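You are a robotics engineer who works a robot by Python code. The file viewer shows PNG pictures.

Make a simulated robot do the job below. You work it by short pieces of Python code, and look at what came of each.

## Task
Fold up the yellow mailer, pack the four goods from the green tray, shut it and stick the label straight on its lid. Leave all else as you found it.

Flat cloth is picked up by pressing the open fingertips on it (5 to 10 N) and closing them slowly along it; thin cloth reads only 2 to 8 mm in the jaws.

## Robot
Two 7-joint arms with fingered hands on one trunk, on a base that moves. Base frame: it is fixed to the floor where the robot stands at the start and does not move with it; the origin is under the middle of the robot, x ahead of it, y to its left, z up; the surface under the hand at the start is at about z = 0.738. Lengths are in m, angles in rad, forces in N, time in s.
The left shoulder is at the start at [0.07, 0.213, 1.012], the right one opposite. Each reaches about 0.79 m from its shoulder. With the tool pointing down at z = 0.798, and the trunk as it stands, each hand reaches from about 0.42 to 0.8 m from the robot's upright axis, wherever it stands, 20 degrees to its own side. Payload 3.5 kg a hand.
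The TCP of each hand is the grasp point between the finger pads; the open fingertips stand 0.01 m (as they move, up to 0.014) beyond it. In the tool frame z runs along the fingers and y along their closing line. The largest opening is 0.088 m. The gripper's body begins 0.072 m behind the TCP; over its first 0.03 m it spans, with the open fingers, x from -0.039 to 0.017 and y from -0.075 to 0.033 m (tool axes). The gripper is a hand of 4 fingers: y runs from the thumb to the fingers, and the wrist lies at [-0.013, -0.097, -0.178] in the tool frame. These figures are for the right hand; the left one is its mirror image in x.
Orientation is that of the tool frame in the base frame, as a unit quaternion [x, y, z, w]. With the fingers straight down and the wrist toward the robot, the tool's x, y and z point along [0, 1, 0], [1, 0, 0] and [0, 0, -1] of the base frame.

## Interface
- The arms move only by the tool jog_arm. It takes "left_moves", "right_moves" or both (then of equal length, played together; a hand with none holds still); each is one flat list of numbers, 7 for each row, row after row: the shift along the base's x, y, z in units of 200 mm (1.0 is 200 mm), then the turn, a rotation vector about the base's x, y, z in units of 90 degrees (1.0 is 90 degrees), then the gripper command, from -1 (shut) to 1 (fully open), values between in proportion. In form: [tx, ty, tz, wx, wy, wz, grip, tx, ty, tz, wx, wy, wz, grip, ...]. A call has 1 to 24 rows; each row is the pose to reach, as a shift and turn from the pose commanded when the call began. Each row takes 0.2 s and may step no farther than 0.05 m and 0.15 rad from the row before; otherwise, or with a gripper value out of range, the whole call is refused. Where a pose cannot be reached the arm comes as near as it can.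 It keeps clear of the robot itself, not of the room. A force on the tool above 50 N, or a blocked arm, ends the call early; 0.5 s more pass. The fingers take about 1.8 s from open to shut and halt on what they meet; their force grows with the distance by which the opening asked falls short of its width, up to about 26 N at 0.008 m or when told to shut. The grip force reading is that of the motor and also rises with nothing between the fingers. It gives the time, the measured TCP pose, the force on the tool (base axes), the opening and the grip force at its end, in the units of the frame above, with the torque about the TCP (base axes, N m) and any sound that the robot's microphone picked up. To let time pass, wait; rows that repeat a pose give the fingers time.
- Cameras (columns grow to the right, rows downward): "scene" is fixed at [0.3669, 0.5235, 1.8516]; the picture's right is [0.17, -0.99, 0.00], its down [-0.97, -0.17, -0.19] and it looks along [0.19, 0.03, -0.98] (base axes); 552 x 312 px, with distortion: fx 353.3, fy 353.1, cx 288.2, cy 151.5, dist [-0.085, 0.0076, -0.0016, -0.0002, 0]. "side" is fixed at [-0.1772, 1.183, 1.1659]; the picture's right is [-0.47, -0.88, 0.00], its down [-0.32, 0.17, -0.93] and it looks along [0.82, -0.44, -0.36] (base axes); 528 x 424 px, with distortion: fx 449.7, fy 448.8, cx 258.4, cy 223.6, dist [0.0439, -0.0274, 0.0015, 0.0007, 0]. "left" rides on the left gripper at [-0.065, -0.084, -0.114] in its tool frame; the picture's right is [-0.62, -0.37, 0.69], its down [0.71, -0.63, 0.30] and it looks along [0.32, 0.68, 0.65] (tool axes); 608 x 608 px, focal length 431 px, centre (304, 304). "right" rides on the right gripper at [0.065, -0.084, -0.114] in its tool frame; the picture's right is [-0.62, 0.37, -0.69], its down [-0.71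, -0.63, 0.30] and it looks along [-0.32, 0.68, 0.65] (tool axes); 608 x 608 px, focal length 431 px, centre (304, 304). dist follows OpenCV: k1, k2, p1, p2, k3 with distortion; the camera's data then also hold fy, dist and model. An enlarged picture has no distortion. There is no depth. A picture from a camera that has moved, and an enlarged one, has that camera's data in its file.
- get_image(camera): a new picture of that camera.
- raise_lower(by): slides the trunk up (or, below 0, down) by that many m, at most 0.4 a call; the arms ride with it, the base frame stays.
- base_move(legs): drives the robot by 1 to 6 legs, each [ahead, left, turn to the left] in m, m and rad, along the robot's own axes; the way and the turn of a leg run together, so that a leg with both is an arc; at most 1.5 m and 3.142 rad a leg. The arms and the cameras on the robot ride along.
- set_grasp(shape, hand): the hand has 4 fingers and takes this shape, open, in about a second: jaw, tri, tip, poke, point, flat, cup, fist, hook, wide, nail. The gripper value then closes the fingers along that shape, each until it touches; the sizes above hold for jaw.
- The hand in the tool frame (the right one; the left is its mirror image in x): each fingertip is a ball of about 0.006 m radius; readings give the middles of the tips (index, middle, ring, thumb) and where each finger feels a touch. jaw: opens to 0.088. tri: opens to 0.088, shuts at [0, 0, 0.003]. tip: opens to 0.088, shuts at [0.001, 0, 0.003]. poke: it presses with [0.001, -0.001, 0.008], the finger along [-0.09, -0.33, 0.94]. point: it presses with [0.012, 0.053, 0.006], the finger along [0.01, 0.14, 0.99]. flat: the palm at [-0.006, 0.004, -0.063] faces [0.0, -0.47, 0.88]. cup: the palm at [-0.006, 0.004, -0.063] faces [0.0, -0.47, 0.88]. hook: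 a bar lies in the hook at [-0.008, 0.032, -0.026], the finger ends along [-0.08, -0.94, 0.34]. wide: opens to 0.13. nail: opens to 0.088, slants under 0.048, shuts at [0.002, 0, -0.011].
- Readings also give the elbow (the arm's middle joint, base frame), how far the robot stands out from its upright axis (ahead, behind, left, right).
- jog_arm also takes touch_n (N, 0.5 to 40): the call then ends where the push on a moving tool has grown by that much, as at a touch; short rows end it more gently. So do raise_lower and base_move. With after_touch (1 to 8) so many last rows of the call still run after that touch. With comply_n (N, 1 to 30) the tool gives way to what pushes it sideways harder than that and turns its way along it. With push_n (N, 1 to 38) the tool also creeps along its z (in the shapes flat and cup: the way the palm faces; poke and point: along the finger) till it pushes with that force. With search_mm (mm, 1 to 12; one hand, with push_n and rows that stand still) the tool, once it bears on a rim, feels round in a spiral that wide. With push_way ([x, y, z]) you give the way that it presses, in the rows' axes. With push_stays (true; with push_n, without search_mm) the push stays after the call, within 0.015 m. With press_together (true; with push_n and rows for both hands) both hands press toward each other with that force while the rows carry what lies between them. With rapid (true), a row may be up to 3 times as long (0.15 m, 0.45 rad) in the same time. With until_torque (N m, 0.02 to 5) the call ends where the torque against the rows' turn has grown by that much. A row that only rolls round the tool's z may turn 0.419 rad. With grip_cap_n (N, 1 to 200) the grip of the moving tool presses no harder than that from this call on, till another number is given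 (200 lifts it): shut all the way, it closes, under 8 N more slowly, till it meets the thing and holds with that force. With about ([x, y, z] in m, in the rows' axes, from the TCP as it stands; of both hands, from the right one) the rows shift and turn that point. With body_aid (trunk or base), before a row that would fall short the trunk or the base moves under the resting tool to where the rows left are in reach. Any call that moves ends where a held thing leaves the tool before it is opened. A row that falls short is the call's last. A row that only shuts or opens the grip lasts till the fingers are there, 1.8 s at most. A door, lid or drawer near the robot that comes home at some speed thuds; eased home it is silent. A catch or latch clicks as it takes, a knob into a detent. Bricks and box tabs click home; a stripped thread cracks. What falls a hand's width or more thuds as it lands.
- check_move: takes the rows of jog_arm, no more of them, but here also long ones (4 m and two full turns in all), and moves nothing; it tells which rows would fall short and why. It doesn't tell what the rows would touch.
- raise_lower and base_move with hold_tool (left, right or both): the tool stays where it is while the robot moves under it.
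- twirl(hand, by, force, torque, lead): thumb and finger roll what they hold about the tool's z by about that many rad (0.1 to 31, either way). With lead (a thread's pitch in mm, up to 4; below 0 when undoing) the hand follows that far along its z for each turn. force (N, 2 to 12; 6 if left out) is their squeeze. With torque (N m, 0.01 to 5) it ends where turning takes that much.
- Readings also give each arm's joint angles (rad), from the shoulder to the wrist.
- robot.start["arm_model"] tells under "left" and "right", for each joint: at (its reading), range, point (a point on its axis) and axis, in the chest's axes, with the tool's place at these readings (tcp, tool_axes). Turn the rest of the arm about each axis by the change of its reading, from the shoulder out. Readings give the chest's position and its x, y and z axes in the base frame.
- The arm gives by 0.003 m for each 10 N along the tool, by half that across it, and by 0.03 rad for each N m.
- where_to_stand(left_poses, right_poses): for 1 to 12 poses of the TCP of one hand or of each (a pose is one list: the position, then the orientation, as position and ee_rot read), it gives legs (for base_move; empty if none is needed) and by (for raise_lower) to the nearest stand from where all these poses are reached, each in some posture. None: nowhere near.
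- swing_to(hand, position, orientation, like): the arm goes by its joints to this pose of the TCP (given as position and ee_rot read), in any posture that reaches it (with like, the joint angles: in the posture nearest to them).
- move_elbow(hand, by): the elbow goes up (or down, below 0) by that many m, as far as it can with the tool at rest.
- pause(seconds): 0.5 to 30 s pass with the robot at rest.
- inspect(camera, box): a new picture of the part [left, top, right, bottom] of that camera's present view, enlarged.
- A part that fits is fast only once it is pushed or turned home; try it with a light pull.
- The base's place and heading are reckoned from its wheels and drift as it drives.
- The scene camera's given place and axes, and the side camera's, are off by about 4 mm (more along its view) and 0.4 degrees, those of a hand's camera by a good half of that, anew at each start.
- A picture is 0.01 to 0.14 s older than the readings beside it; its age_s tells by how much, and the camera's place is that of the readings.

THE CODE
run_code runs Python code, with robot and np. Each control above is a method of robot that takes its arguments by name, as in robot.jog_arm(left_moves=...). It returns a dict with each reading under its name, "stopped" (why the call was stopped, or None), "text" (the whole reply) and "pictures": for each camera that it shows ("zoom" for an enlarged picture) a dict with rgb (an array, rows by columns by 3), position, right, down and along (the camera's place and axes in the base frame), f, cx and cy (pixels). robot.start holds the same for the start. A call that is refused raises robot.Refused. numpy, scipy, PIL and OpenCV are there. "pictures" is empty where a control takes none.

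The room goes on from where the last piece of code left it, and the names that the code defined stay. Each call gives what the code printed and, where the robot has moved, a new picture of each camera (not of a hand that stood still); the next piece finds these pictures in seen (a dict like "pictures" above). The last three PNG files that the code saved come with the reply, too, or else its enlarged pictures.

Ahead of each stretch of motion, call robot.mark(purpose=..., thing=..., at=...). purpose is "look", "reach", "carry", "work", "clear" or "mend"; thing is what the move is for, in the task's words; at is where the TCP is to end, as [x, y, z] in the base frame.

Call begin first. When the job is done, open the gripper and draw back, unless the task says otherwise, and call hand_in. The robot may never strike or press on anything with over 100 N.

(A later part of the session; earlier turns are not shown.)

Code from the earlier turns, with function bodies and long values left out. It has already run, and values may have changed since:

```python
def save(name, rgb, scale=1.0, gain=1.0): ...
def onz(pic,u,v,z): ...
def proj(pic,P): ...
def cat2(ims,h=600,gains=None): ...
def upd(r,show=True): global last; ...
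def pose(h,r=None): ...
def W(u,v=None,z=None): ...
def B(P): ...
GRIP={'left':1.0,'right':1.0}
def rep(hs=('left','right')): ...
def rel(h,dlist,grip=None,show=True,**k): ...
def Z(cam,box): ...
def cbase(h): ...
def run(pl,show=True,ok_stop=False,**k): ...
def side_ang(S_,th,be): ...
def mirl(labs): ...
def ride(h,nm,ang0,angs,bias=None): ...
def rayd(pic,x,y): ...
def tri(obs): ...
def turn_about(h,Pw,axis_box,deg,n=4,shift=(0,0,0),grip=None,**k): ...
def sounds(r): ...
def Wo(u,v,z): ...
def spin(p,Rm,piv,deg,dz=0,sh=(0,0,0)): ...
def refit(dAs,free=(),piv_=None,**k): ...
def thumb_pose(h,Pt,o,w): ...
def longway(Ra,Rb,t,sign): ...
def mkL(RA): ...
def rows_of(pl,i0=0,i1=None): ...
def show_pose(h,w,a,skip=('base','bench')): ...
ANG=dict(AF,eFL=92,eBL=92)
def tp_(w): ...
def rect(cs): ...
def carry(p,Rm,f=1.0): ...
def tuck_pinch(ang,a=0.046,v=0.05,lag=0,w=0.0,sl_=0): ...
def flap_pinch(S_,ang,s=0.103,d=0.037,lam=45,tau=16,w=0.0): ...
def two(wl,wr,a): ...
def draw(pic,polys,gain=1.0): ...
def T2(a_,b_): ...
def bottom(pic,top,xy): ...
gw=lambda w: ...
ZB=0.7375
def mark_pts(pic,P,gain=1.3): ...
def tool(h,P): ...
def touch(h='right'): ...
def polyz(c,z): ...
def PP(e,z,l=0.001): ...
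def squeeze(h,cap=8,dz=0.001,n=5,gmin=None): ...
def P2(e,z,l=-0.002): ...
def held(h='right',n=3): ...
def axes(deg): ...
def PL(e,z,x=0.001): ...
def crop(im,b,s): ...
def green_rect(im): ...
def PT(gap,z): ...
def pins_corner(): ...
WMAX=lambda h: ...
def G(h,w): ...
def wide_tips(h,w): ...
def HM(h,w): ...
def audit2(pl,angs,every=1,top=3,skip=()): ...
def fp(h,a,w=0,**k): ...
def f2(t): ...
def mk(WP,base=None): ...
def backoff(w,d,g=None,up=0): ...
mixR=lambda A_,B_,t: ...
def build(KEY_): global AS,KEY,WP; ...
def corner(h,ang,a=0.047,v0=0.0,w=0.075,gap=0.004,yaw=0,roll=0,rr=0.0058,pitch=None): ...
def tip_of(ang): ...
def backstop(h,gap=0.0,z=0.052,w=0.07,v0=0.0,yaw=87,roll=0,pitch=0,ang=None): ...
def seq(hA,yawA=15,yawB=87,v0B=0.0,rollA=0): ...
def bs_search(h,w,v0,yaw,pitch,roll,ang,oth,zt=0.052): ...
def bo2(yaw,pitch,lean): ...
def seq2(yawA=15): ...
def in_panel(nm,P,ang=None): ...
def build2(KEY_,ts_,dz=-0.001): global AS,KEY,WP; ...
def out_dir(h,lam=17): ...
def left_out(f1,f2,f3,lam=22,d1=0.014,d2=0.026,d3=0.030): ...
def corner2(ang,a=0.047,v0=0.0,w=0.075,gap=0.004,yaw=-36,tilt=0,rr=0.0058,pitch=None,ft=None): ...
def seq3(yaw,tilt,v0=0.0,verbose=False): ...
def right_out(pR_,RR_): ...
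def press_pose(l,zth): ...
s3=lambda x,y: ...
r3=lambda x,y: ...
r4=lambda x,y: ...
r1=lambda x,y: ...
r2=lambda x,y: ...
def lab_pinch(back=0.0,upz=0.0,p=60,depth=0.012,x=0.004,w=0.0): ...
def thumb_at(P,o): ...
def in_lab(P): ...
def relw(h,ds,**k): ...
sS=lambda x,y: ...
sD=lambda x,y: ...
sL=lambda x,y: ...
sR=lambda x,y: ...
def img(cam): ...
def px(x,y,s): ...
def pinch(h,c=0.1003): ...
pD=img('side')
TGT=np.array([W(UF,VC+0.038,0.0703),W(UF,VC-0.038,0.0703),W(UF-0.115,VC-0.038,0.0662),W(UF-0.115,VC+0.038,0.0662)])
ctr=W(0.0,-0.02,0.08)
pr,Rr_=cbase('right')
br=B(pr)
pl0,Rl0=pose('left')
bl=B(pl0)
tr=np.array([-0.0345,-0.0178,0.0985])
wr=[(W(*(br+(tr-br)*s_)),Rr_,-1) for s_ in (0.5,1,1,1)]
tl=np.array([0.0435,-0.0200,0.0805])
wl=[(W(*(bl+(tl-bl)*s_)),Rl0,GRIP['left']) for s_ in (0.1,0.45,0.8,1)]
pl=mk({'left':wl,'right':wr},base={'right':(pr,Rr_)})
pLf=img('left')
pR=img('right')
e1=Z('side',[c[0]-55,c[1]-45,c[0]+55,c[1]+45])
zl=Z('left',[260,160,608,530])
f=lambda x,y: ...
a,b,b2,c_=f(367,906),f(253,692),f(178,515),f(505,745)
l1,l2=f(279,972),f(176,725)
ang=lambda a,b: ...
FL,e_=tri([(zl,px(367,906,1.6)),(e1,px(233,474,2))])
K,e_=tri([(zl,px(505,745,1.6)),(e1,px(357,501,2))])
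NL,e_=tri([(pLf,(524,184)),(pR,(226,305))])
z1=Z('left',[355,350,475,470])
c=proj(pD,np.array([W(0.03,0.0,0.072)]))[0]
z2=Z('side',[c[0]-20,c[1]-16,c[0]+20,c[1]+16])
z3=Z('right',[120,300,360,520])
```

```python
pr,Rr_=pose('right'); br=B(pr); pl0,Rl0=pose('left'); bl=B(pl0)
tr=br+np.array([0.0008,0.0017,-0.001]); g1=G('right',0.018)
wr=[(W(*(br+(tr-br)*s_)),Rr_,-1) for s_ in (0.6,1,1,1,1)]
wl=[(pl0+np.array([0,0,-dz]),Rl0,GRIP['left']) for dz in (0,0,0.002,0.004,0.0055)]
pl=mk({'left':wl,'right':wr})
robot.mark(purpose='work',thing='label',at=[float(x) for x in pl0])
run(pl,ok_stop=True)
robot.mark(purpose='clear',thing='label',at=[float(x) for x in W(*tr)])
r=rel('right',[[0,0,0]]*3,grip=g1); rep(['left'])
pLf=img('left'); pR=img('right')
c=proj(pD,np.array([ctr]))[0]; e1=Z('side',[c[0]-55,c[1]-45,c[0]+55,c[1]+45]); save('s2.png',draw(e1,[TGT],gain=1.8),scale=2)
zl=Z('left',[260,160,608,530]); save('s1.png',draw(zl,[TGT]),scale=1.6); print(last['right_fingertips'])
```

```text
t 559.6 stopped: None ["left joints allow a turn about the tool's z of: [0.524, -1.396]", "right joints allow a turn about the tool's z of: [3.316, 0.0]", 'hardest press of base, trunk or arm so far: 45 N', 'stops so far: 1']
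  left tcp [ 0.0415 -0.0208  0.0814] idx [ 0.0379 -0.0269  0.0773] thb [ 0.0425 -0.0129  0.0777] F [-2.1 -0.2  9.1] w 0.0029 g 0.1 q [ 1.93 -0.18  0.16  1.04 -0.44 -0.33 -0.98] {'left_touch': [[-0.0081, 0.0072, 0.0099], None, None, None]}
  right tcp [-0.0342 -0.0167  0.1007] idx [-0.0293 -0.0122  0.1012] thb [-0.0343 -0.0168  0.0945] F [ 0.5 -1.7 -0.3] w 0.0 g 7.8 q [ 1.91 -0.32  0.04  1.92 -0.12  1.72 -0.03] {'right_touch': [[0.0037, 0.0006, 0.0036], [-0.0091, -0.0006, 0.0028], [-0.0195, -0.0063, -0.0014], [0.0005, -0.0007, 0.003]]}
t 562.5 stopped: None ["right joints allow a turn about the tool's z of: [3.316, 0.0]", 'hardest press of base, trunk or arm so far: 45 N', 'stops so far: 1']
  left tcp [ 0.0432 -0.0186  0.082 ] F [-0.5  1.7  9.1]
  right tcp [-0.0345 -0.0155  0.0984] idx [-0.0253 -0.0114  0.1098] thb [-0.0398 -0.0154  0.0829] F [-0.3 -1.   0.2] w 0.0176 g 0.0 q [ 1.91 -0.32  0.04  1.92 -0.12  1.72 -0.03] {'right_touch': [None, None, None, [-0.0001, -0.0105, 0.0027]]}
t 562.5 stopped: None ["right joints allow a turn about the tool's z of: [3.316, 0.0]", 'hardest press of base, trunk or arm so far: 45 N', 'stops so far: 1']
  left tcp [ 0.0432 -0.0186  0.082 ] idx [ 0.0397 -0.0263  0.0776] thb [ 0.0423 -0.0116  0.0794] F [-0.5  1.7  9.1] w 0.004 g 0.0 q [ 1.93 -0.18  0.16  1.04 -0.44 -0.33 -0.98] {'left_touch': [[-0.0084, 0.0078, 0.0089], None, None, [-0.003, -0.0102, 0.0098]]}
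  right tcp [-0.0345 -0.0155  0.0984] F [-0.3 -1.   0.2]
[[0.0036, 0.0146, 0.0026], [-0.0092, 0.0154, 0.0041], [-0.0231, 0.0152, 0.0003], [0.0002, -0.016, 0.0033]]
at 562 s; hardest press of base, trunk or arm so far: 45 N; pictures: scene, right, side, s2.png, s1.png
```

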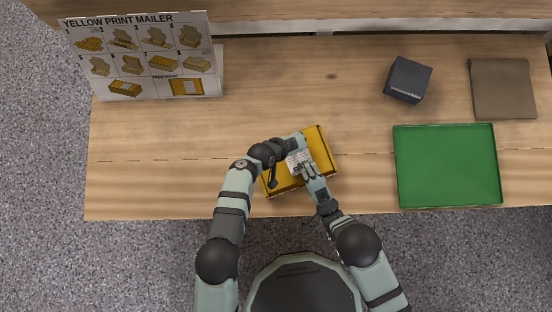

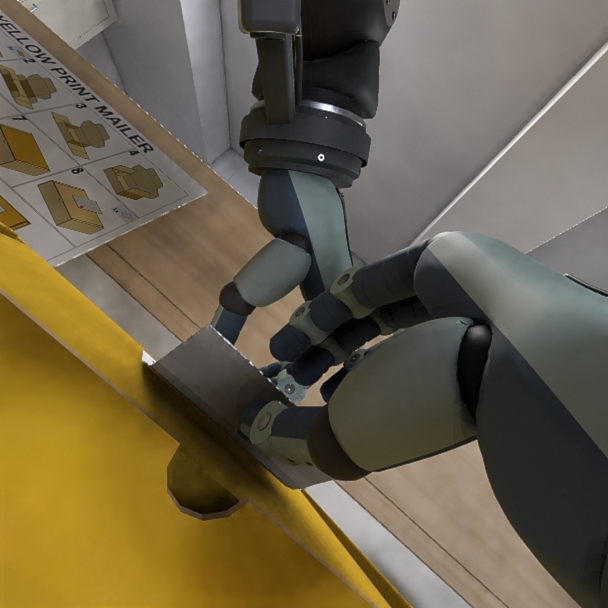

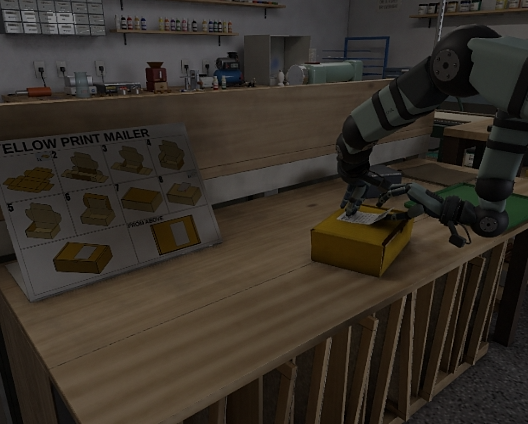

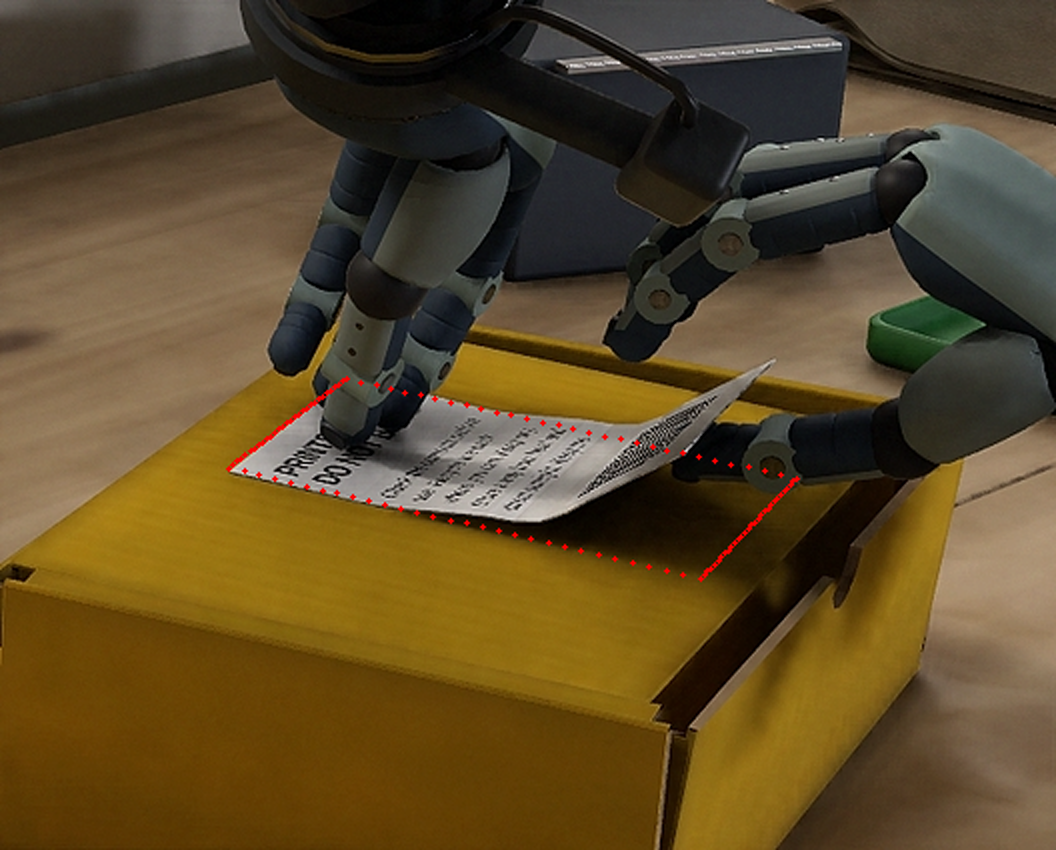

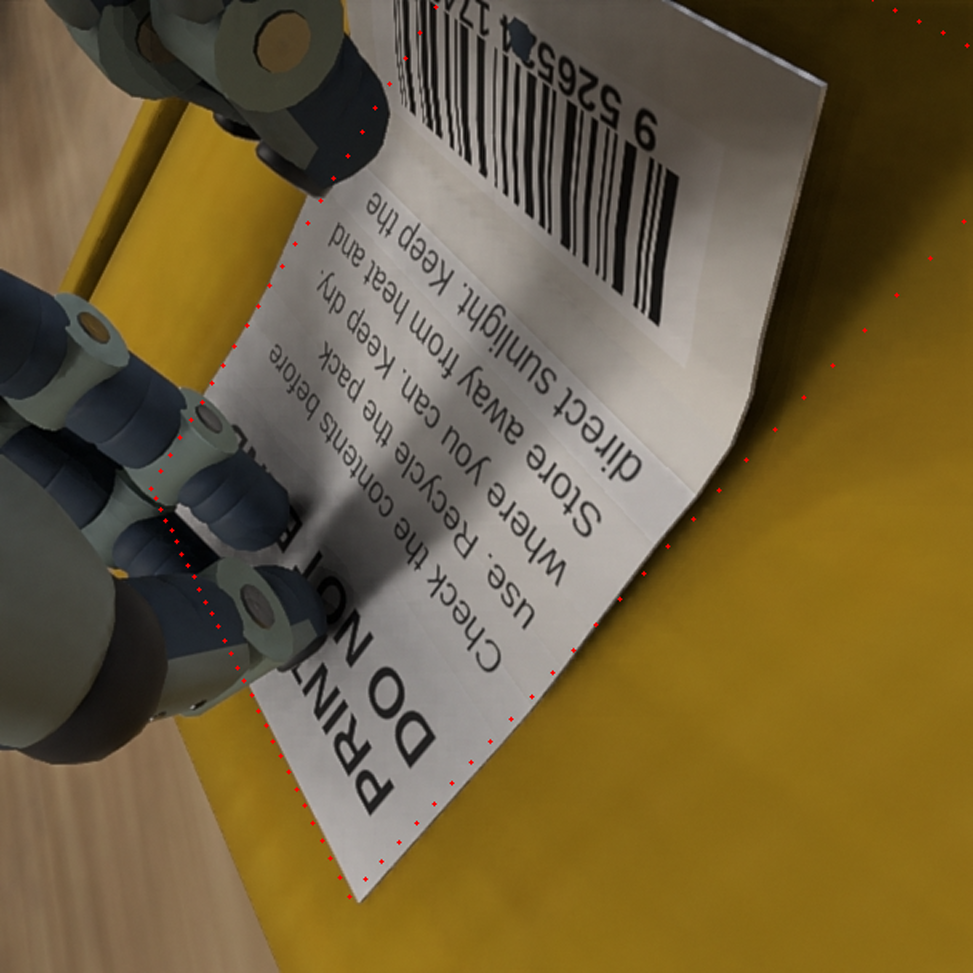

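```python
robot.mark(purpose='clear',thing='label',at=[float(x) for x in W(-0.0605,-0.0155,0.103)])
r=rel('right',[[-0.004,0,0.0005],[-0.009,0,0.0015],[-0.014,0,0.0025],[-0.020,0,0.0035],[-0.026,0,0.005]],touch_n=4); rep(['left'])
pLf=img('left'); pR=img('right')
c=proj(pD,np.array([ctr]))[0]; e1=Z('side',[c[0]-55,c[1]-45,c[0]+55,c[1]+45]); save('s2.png',draw(e1,[TGT],gain=1.8),scale=2)
save('s1.png',draw(pLf,[TGT]),scale=1.6)
```

```text
t 563.5 stopped: stopped in row 3 (right hand): the force on the tool changed by as much as was asked; the commanded pose now lies on the row's line, as far along as the tool got ["right joints allow a turn about the tool's z of: [3.316, 0.0]", 'hardest press of base, trunk or arm so far: 45 N', 'stops so far: 1', "stopped in row 3 (right hand): the force on the tool changed by as much as was asked; the commanded pose now lies on the row's line, as far along as the tool got"]
  left tcp [ 0.0425 -0.0193  0.0827] F [-0.8  0.5  4.1]
  right tcp [-0.037  -0.0173  0.1008] idx [-0.0277 -0.0131  0.1122] thb [-0.0445 -0.0182  0.0856] F [0.3 0.1 0.1] w 0.0205 g 0.1 q [ 1.91 -0.33  0.04  1.93 -0.12  1.73 -0.03] {'right_touch': [None, None, None, [0.0001, -0.011, 0.0026]]}
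t 563.5 stopped: stopped in row 3 (right hand): the force on the tool changed by as much as was asked; the commanded pose now lies on the row's line, as far along as the tool got ["right joints allow a turn about the tool's z of: [3.316, 0.0]", 'hardest press of base, trunk or arm so far: 45 N', 'stops so far: 1', "stopped in row 3 (right hand): the force on the tool changed by as much as was asked; the commanded pose now lies on the row's line, as far along as the tool got"]
  left tcp [ 0.0425 -0.0193  0.0827] idx [ 0.0377 -0.0289  0.0773] thb [ 0.0437 -0.0104  0.0803] F [-0.8  0.5  4.1] w 0.0031 g 0.0 q [ 1.94 -0.18  0.16  1.05 -0.45 -0.33 -0.98] {'left_touch': [[-0.0088, 0.0108, 0.0113], None, None, None]}
  right tcp [-0.037  -0.0173  0.1008] F [0.3 0.1 0.1]
at 564 s; hardest press of base, trunk or arm so far: 45 N; pictures: scene, side, s2.png, s1.png
```

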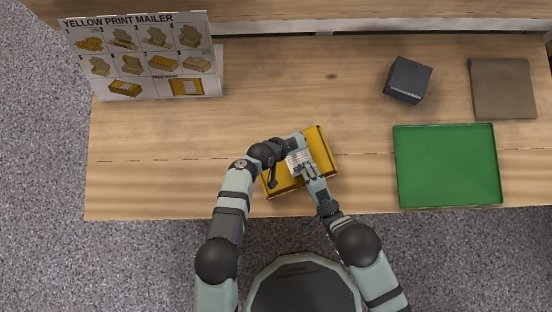

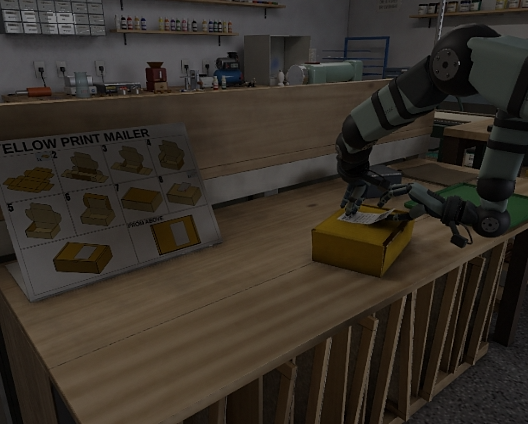

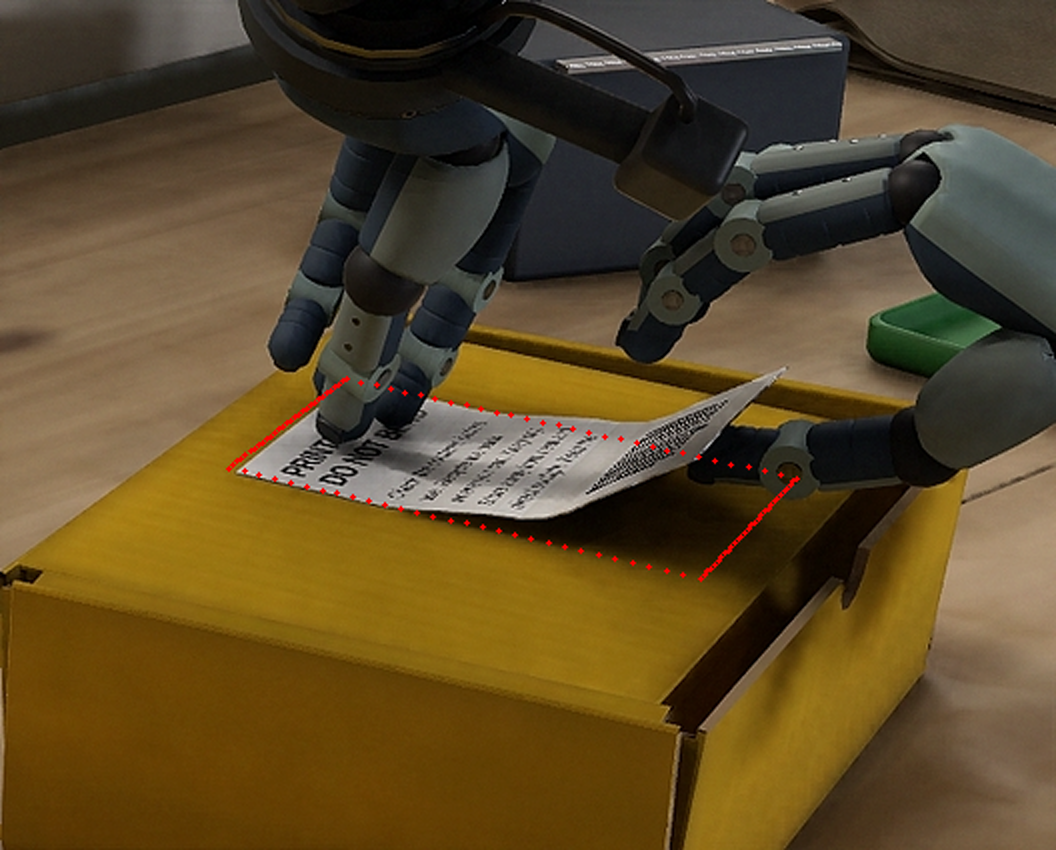

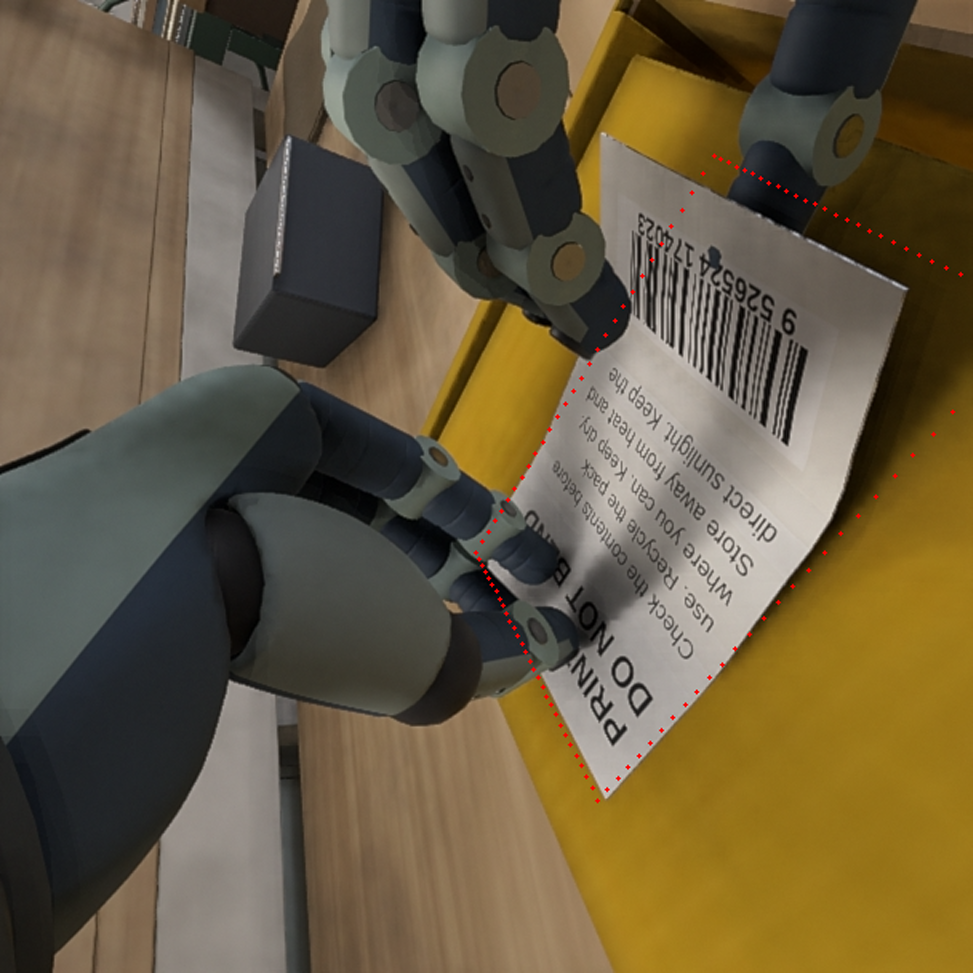

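```python
r=robot.pause(seconds=0.5); upd(r,False); rep(); print(r.get('left_mean force'),r.get('right_mean force'))
pLf=img('left'); pR=img('right')
z3=Z('right',[150,320,380,520]); z1=Z('left',[390,90,560,260])
save('s1.png',cat2([z3,z1],h=700,gains=[2,1.3]))
c=proj(pD,np.array([W(-0.06,-0.02,0.08)]))[0]; e2=Z('side',[c[0]-30,c[1]-24,c[0]+30,c[1]+24]); save('s2.png',e2['rgb'],scale=2,gain=2.4)
p_,R_=pose('right'); audit2(mk({'right':[(p_,R_,GRIP['right'])]}),ANG,top=5)
```

```text
t 564.0 stopped: None ['hardest press of base, trunk or arm so far: 45 N', 'stops so far: 1']
  left tcp [ 0.043  -0.0192  0.0827] idx [ 0.0394 -0.0283  0.0778] thb [ 0.0434 -0.0108  0.08  ] F [-0.8  1.3  3. ] w 0.0027 g 0.2 q [ 1.94 -0.18  0.16  1.05 -0.45 -0.33 -0.98] {'left_touch': [[-0.0083, 0.0099, 0.0117], None, None, None]}
  right tcp [-0.0368 -0.0176  0.1008] idx [-0.0276 -0.0135  0.1122] thb [-0.0433 -0.017   0.084 ] F [0.1 0.8 1. ] w 0.0187 g 0.0 q [ 1.91 -0.32  0.04  1.93 -0.12  1.73 -0.03] {'right_touch': [None, None, None, [0.0, -0.0122, 0.0032]]}
[-1.49, -0.32, 4.09] [-0.16, 0.31, 0.13]
0 r: thumb/lid 14 thumb/front 16 thumb/tuck 18 ring/o-index 32 middle/o-palm 32
at 564 s; hardest press of base, trunk or arm so far: 45 N; pictures: scene, side, s1.png, s2.png
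```

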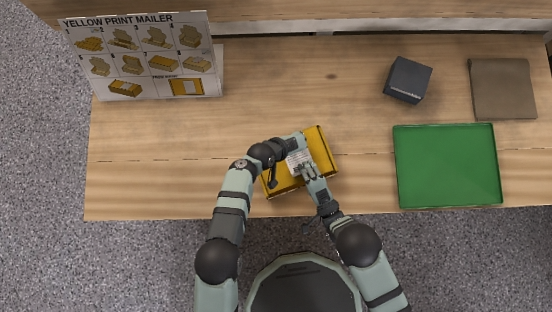

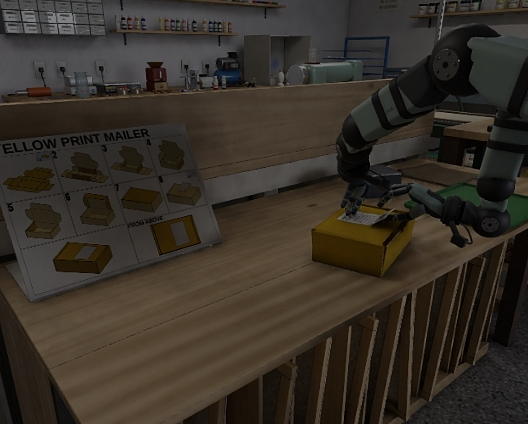

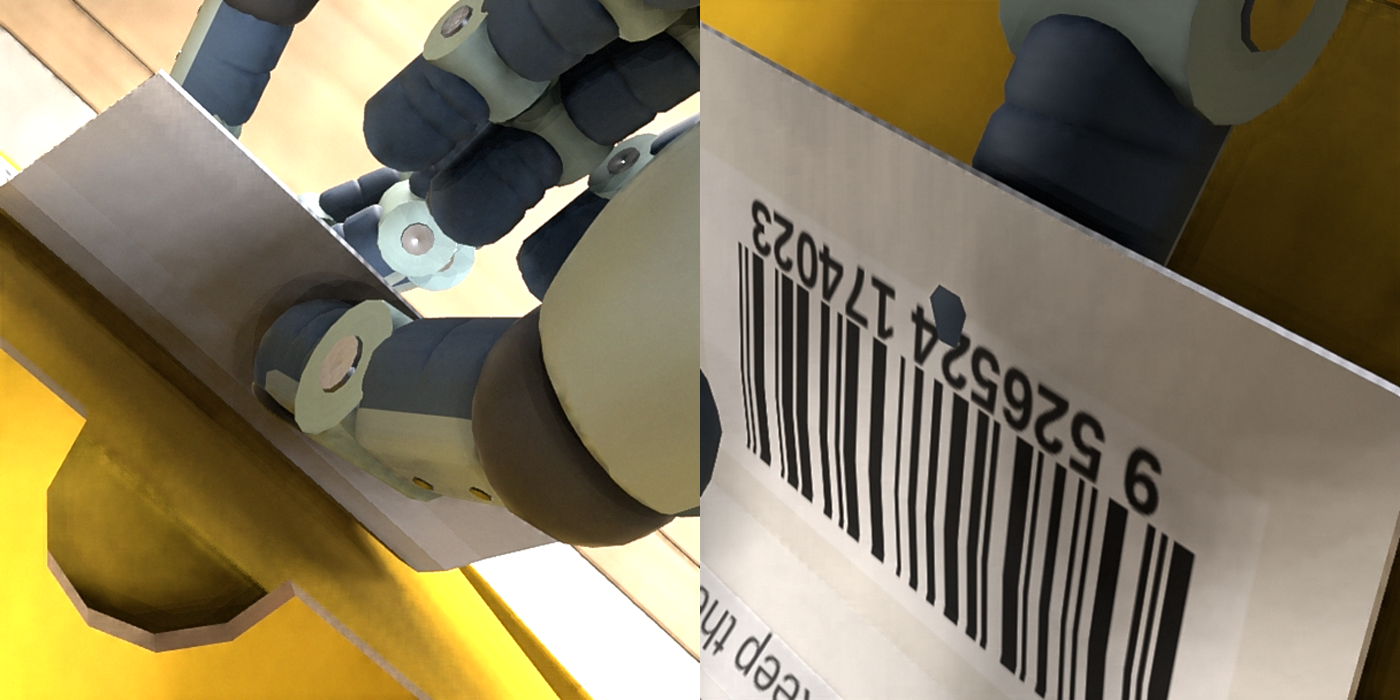

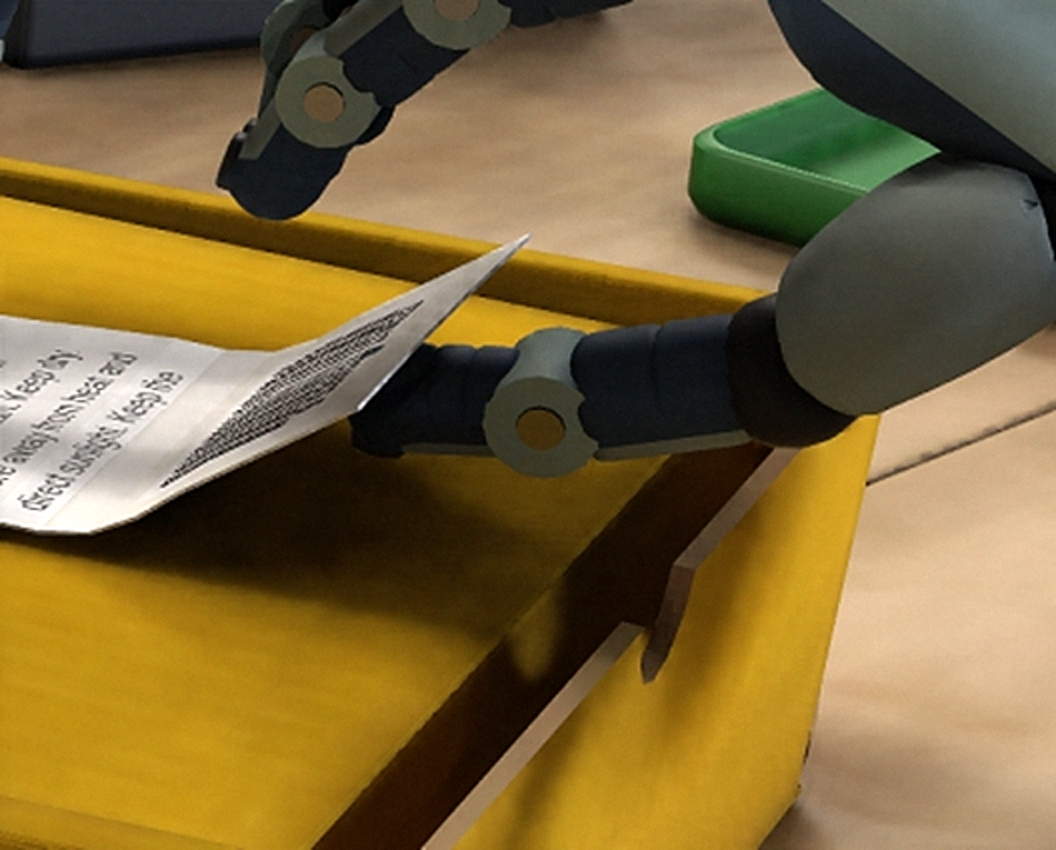

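```python
robot.mark(purpose='work',thing='label',at=[float(x) for x in W(0.043,-0.019,0.080)])
r=rel('left',[[0,0,0]]*5,push_n=22,push_way=[0,0,-1],push_stays=True)
robot.mark(purpose='clear',thing='label',at=[float(x) for x in W(-0.063,-0.0176,0.1018)])
r=rel('right',[[-0.004,0,0],[-0.008,0,0],[-0.012,0,0],[-0.016,0,0.0003],[-0.021,0,0.0006],[-0.026,0,0.001]],touch_n=11); rep(['left'])
pLf=img('left'); pR=img('right')
c=proj(pD,np.array([ctr]))[0]; e1=Z('side',[c[0]-55,c[1]-45,c[0]+55,c[1]+45]); save('s2.png',draw(e1,[TGT],gain=1.8),scale=2)
save('s1.png',draw(pLf,[TGT]),scale=1.6)
```

```text
t 565.5 stopped: None ["left joints allow a turn about the tool's z of: [0.524, -1.396]", 'hardest press of base, trunk or arm so far: 45 N', 'stops so far: 1']
  left tcp [ 0.0438 -0.0251  0.0797] idx [ 0.0393 -0.0316  0.0777] thb [ 0.0442 -0.0225  0.0781] F [-1.4 -4.2 21. ] w 0.006 g 8.2 q [ 1.91 -0.18  0.17  1.02 -0.45 -0.32 -0.98] {'left_touch': [[-0.0079, 0.0048, 0.0074], None, None, None]}
  right tcp [-0.0367 -0.0182  0.1004] F [ 0.3  0.5 -0.1]
t 566.2 stopped: stopped in row 2 (left hand): the held thing left the tool; the commanded pose is now the measured one ["right joints allow a turn about the tool's z of: [3.316, 0.0]", 'hardest press of base, trunk or arm so far: 45 N', 'stops so far: 1', 'stopped in row 2 (left hand): the held thing left the tool; the commanded pose is now the measured one']
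  left tcp [ 0.0435 -0.0236  0.0805] F [-0.9 -6.5 20.6]
  right tcp [-0.036  -0.0174  0.1009] idx [-0.0268 -0.0133  0.1123] thb [-0.0414 -0.0178  0.0863] F [0.4 0.2 0.7] w 0.0188 g 0.1 q [ 1.91 -0.32  0.04  1.92 -0.12  1.72 -0.03] {}
t 566.2 stopped: stopped in row 2 (left hand): the held thing left the tool; the commanded pose is now the measured one ["right joints allow a turn about the tool's z of: [3.316, 0.0]", 'hardest press of base, trunk or arm so far: 45 N', 'stops so far: 1', 'stopped in row 2 (left hand): the held thing left the tool; the commanded pose is now the measured one']
  left tcp [ 0.0435 -0.0236  0.0805] idx [ 0.0391 -0.0287  0.0773] thb [ 0.0439 -0.0185  0.0797] F [-0.9 -6.5 20.6] w 0.004 g 0.0 q [ 1.91 -0.18  0.17  1.02 -0.45 -0.32 -0.98] {'left_touch': [[-0.008, 0.0058, 0.0076], None, None, [-0.0014, -0.0063, 0.0082]]}
  right tcp [-0.036  -0.0174  0.1009] F [0.4 0.2 0.7]
at 566 s; hardest press of base, trunk or arm so far: 45 N; pictures: scene, left, side, s2.png, s1.png
```

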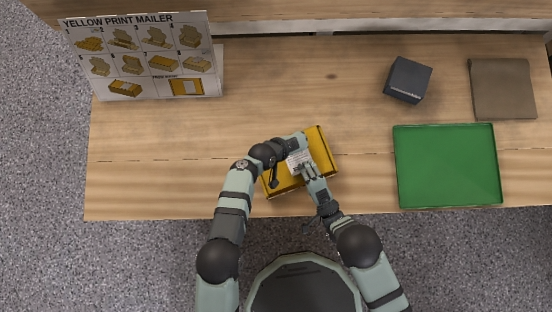

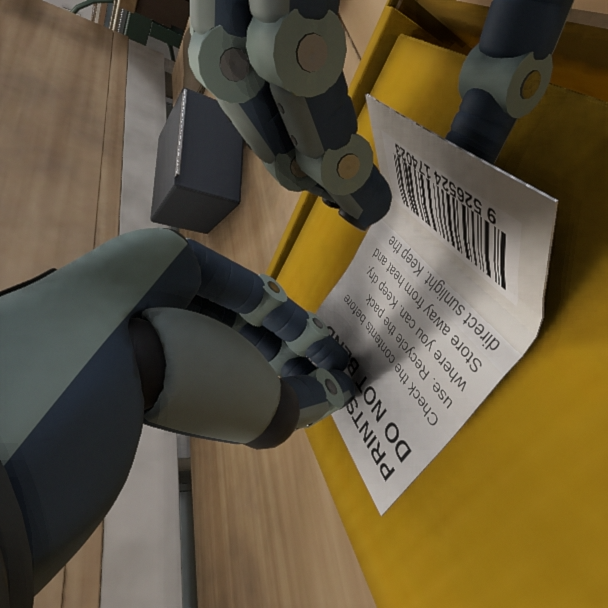

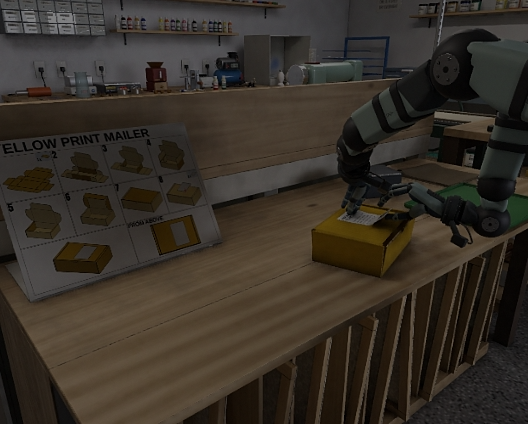

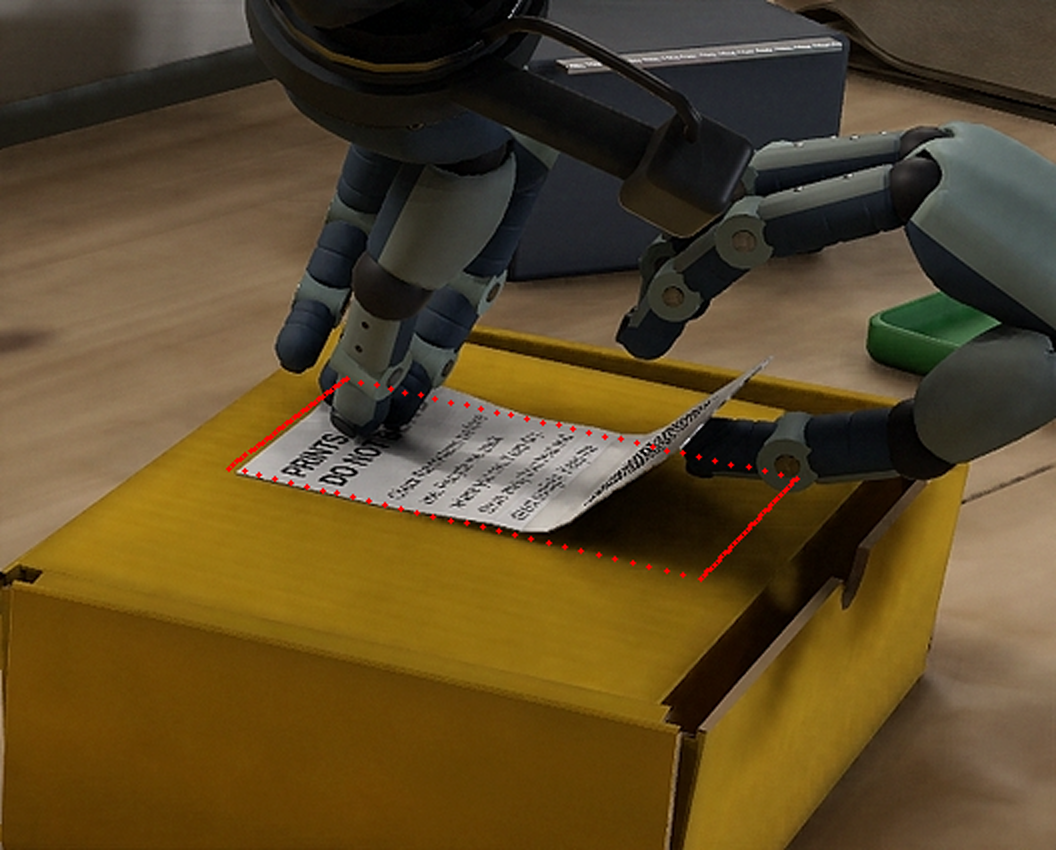

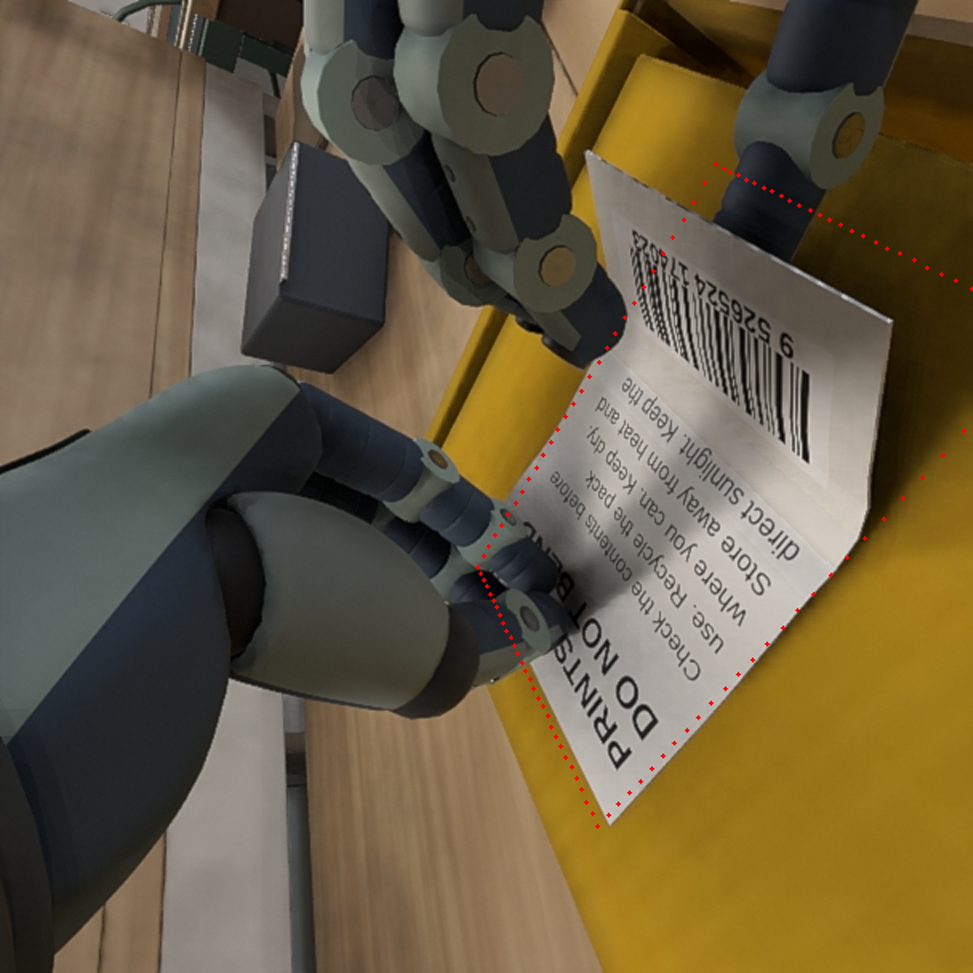

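```python
robot.mark(purpose='clear',thing='label',at=[float(x) for x in W(-0.070,-0.0176,0.105)])
r=rel('right',[[-0.005,0,0],[-0.010,0,0.0003],[-0.016,0,0.0008],[-0.022,0,0.0015],[-0.028,0,0.0025],[-0.034,0,0.004]],touch_n=6); rep(['left'])
pLf=img('left'); pR=img('right')
c=proj(pD,np.array([ctr]))[0]; e1=Z('side',[c[0]-55,c[1]-45,c[0]+55,c[1]+45]); save('s2.png',draw(e1,[TGT],gain=1.8),scale=2)
save('s1.png',draw(pLf,[TGT]),scale=1.6)
```

```text
t 568.9 stopped: None ["right joints allow a turn about the tool's z of: [3.142, -0.175]", 'hardest press of base, trunk or arm so far: 45 N', 'stops so far: 1']
  left tcp [ 0.0422 -0.0221  0.0807] F [-2.7  0.5 21.8]
  right tcp [-0.071  -0.0167  0.105 ] idx [-0.0618 -0.0125  0.1164] thb [-0.0764 -0.017   0.0904] F [-0.1  0.4 -0.4] w 0.0188 g 0.1 q [ 1.91 -0.25  0.15  2.04  0.12  1.83  0.08] {}
t 568.9 stopped: None ["right joints allow a turn about the tool's z of: [3.142, -0.175]", 'hardest press of base, trunk or arm so far: 45 N', 'stops so far: 1']
  left tcp [ 0.0422 -0.0221  0.0807] idx [ 0.0375 -0.029   0.0772] thb [ 0.0425 -0.0132  0.0785] F [-2.7  0.5 21.8] w 0.004 g 0.1 q [ 1.92 -0.18  0.16  1.02 -0.45 -0.33 -0.98] {'left_touch': [[-0.0085, 0.0075, 0.0086], None, None, [-0.0028, -0.0096, 0.0098]]}
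  right tcp [-0.071  -0.0167  0.105 ] F [-0.1  0.4 -0.4]
at 569 s; hardest press of base, trunk or arm so far: 45 N; pictures: scene, right, side, s2.png, s1.png
```

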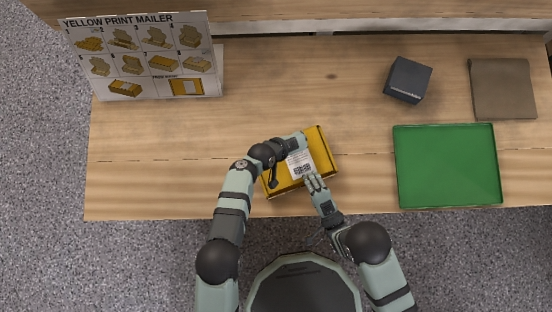

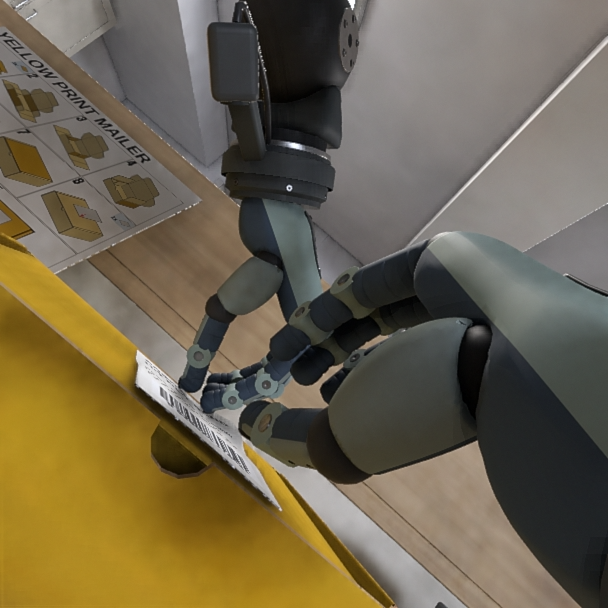

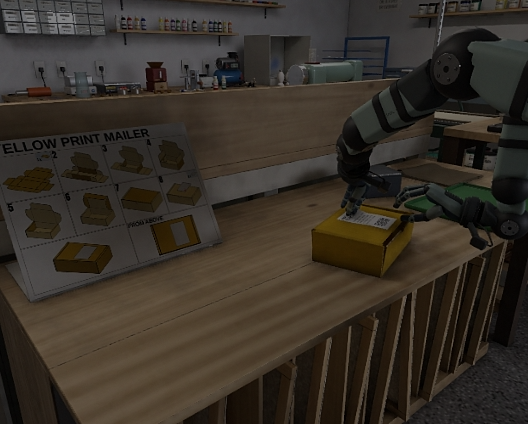

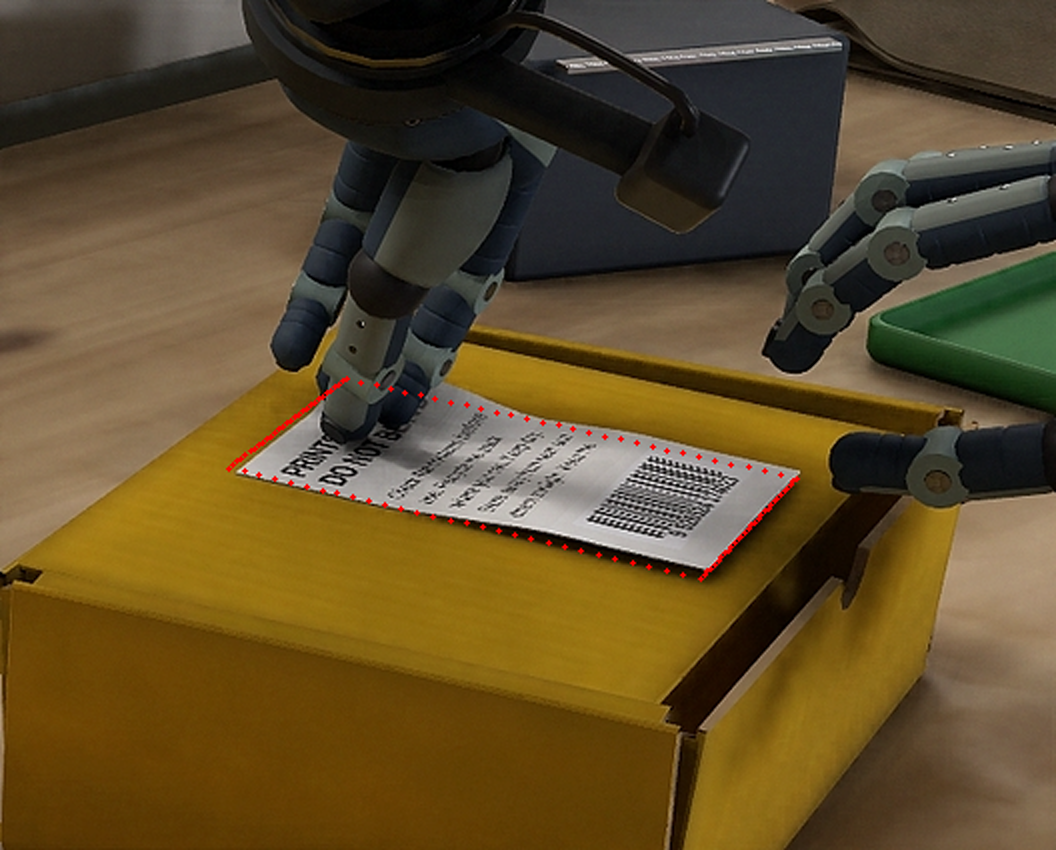

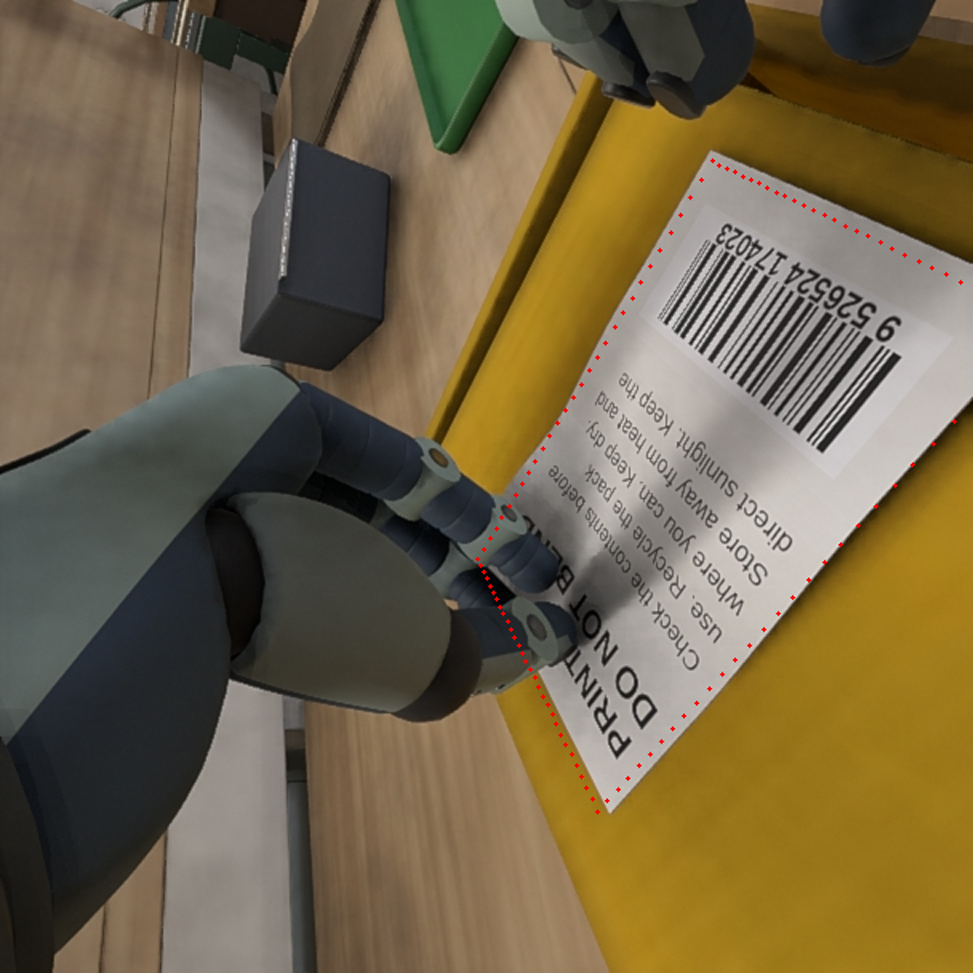

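```python
robot.mark(purpose='work',thing='label',at=[float(x) for x in W(0.014,-0.020,0.079)])
r=rel('left',[[0,0,0],[-0.005,0.0005,0],[-0.012,0.001,0],[-0.020,0.0015,0],[-0.028,0.002,0]],push_n=13,push_way=[0,0,-1])
pLf=img('left'); pR=img('right')
c=proj(pD,np.array([ctr]))[0]; e1=Z('side',[c[0]-55,c[1]-45,c[0]+55,c[1]+45]); save('s2.png',draw(e1,[TGT],gain=1.8),scale=2)
save('s1.png',draw(pLf,[TGT]),scale=1.6)
```

```text
t 570.4 stopped: None ["left joints allow a turn about the tool's z of: [0.698, -1.396]", 'hardest press of base, trunk or arm so far: 45 N', 'stops so far: 1']
  left tcp [ 0.0189 -0.0177  0.0831] idx [ 0.0154 -0.0277  0.0775] thb [ 0.0186 -0.0084  0.0791] F [ 4.5 -0.9 14. ] w 0.0032 g 0.1 q [ 2.02 -0.2   0.16  1.23 -0.45 -0.21 -0.99] {'left_touch': [[-0.0085, 0.012, 0.012], None, None, None]}
  right tcp [-0.0694 -0.0167  0.1028] F [ 0.2 -0.4  0.2]
at 570 s; hardest press of base, trunk or arm so far: 45 N; pictures: scene, left, side, s2.png, s1.png
```

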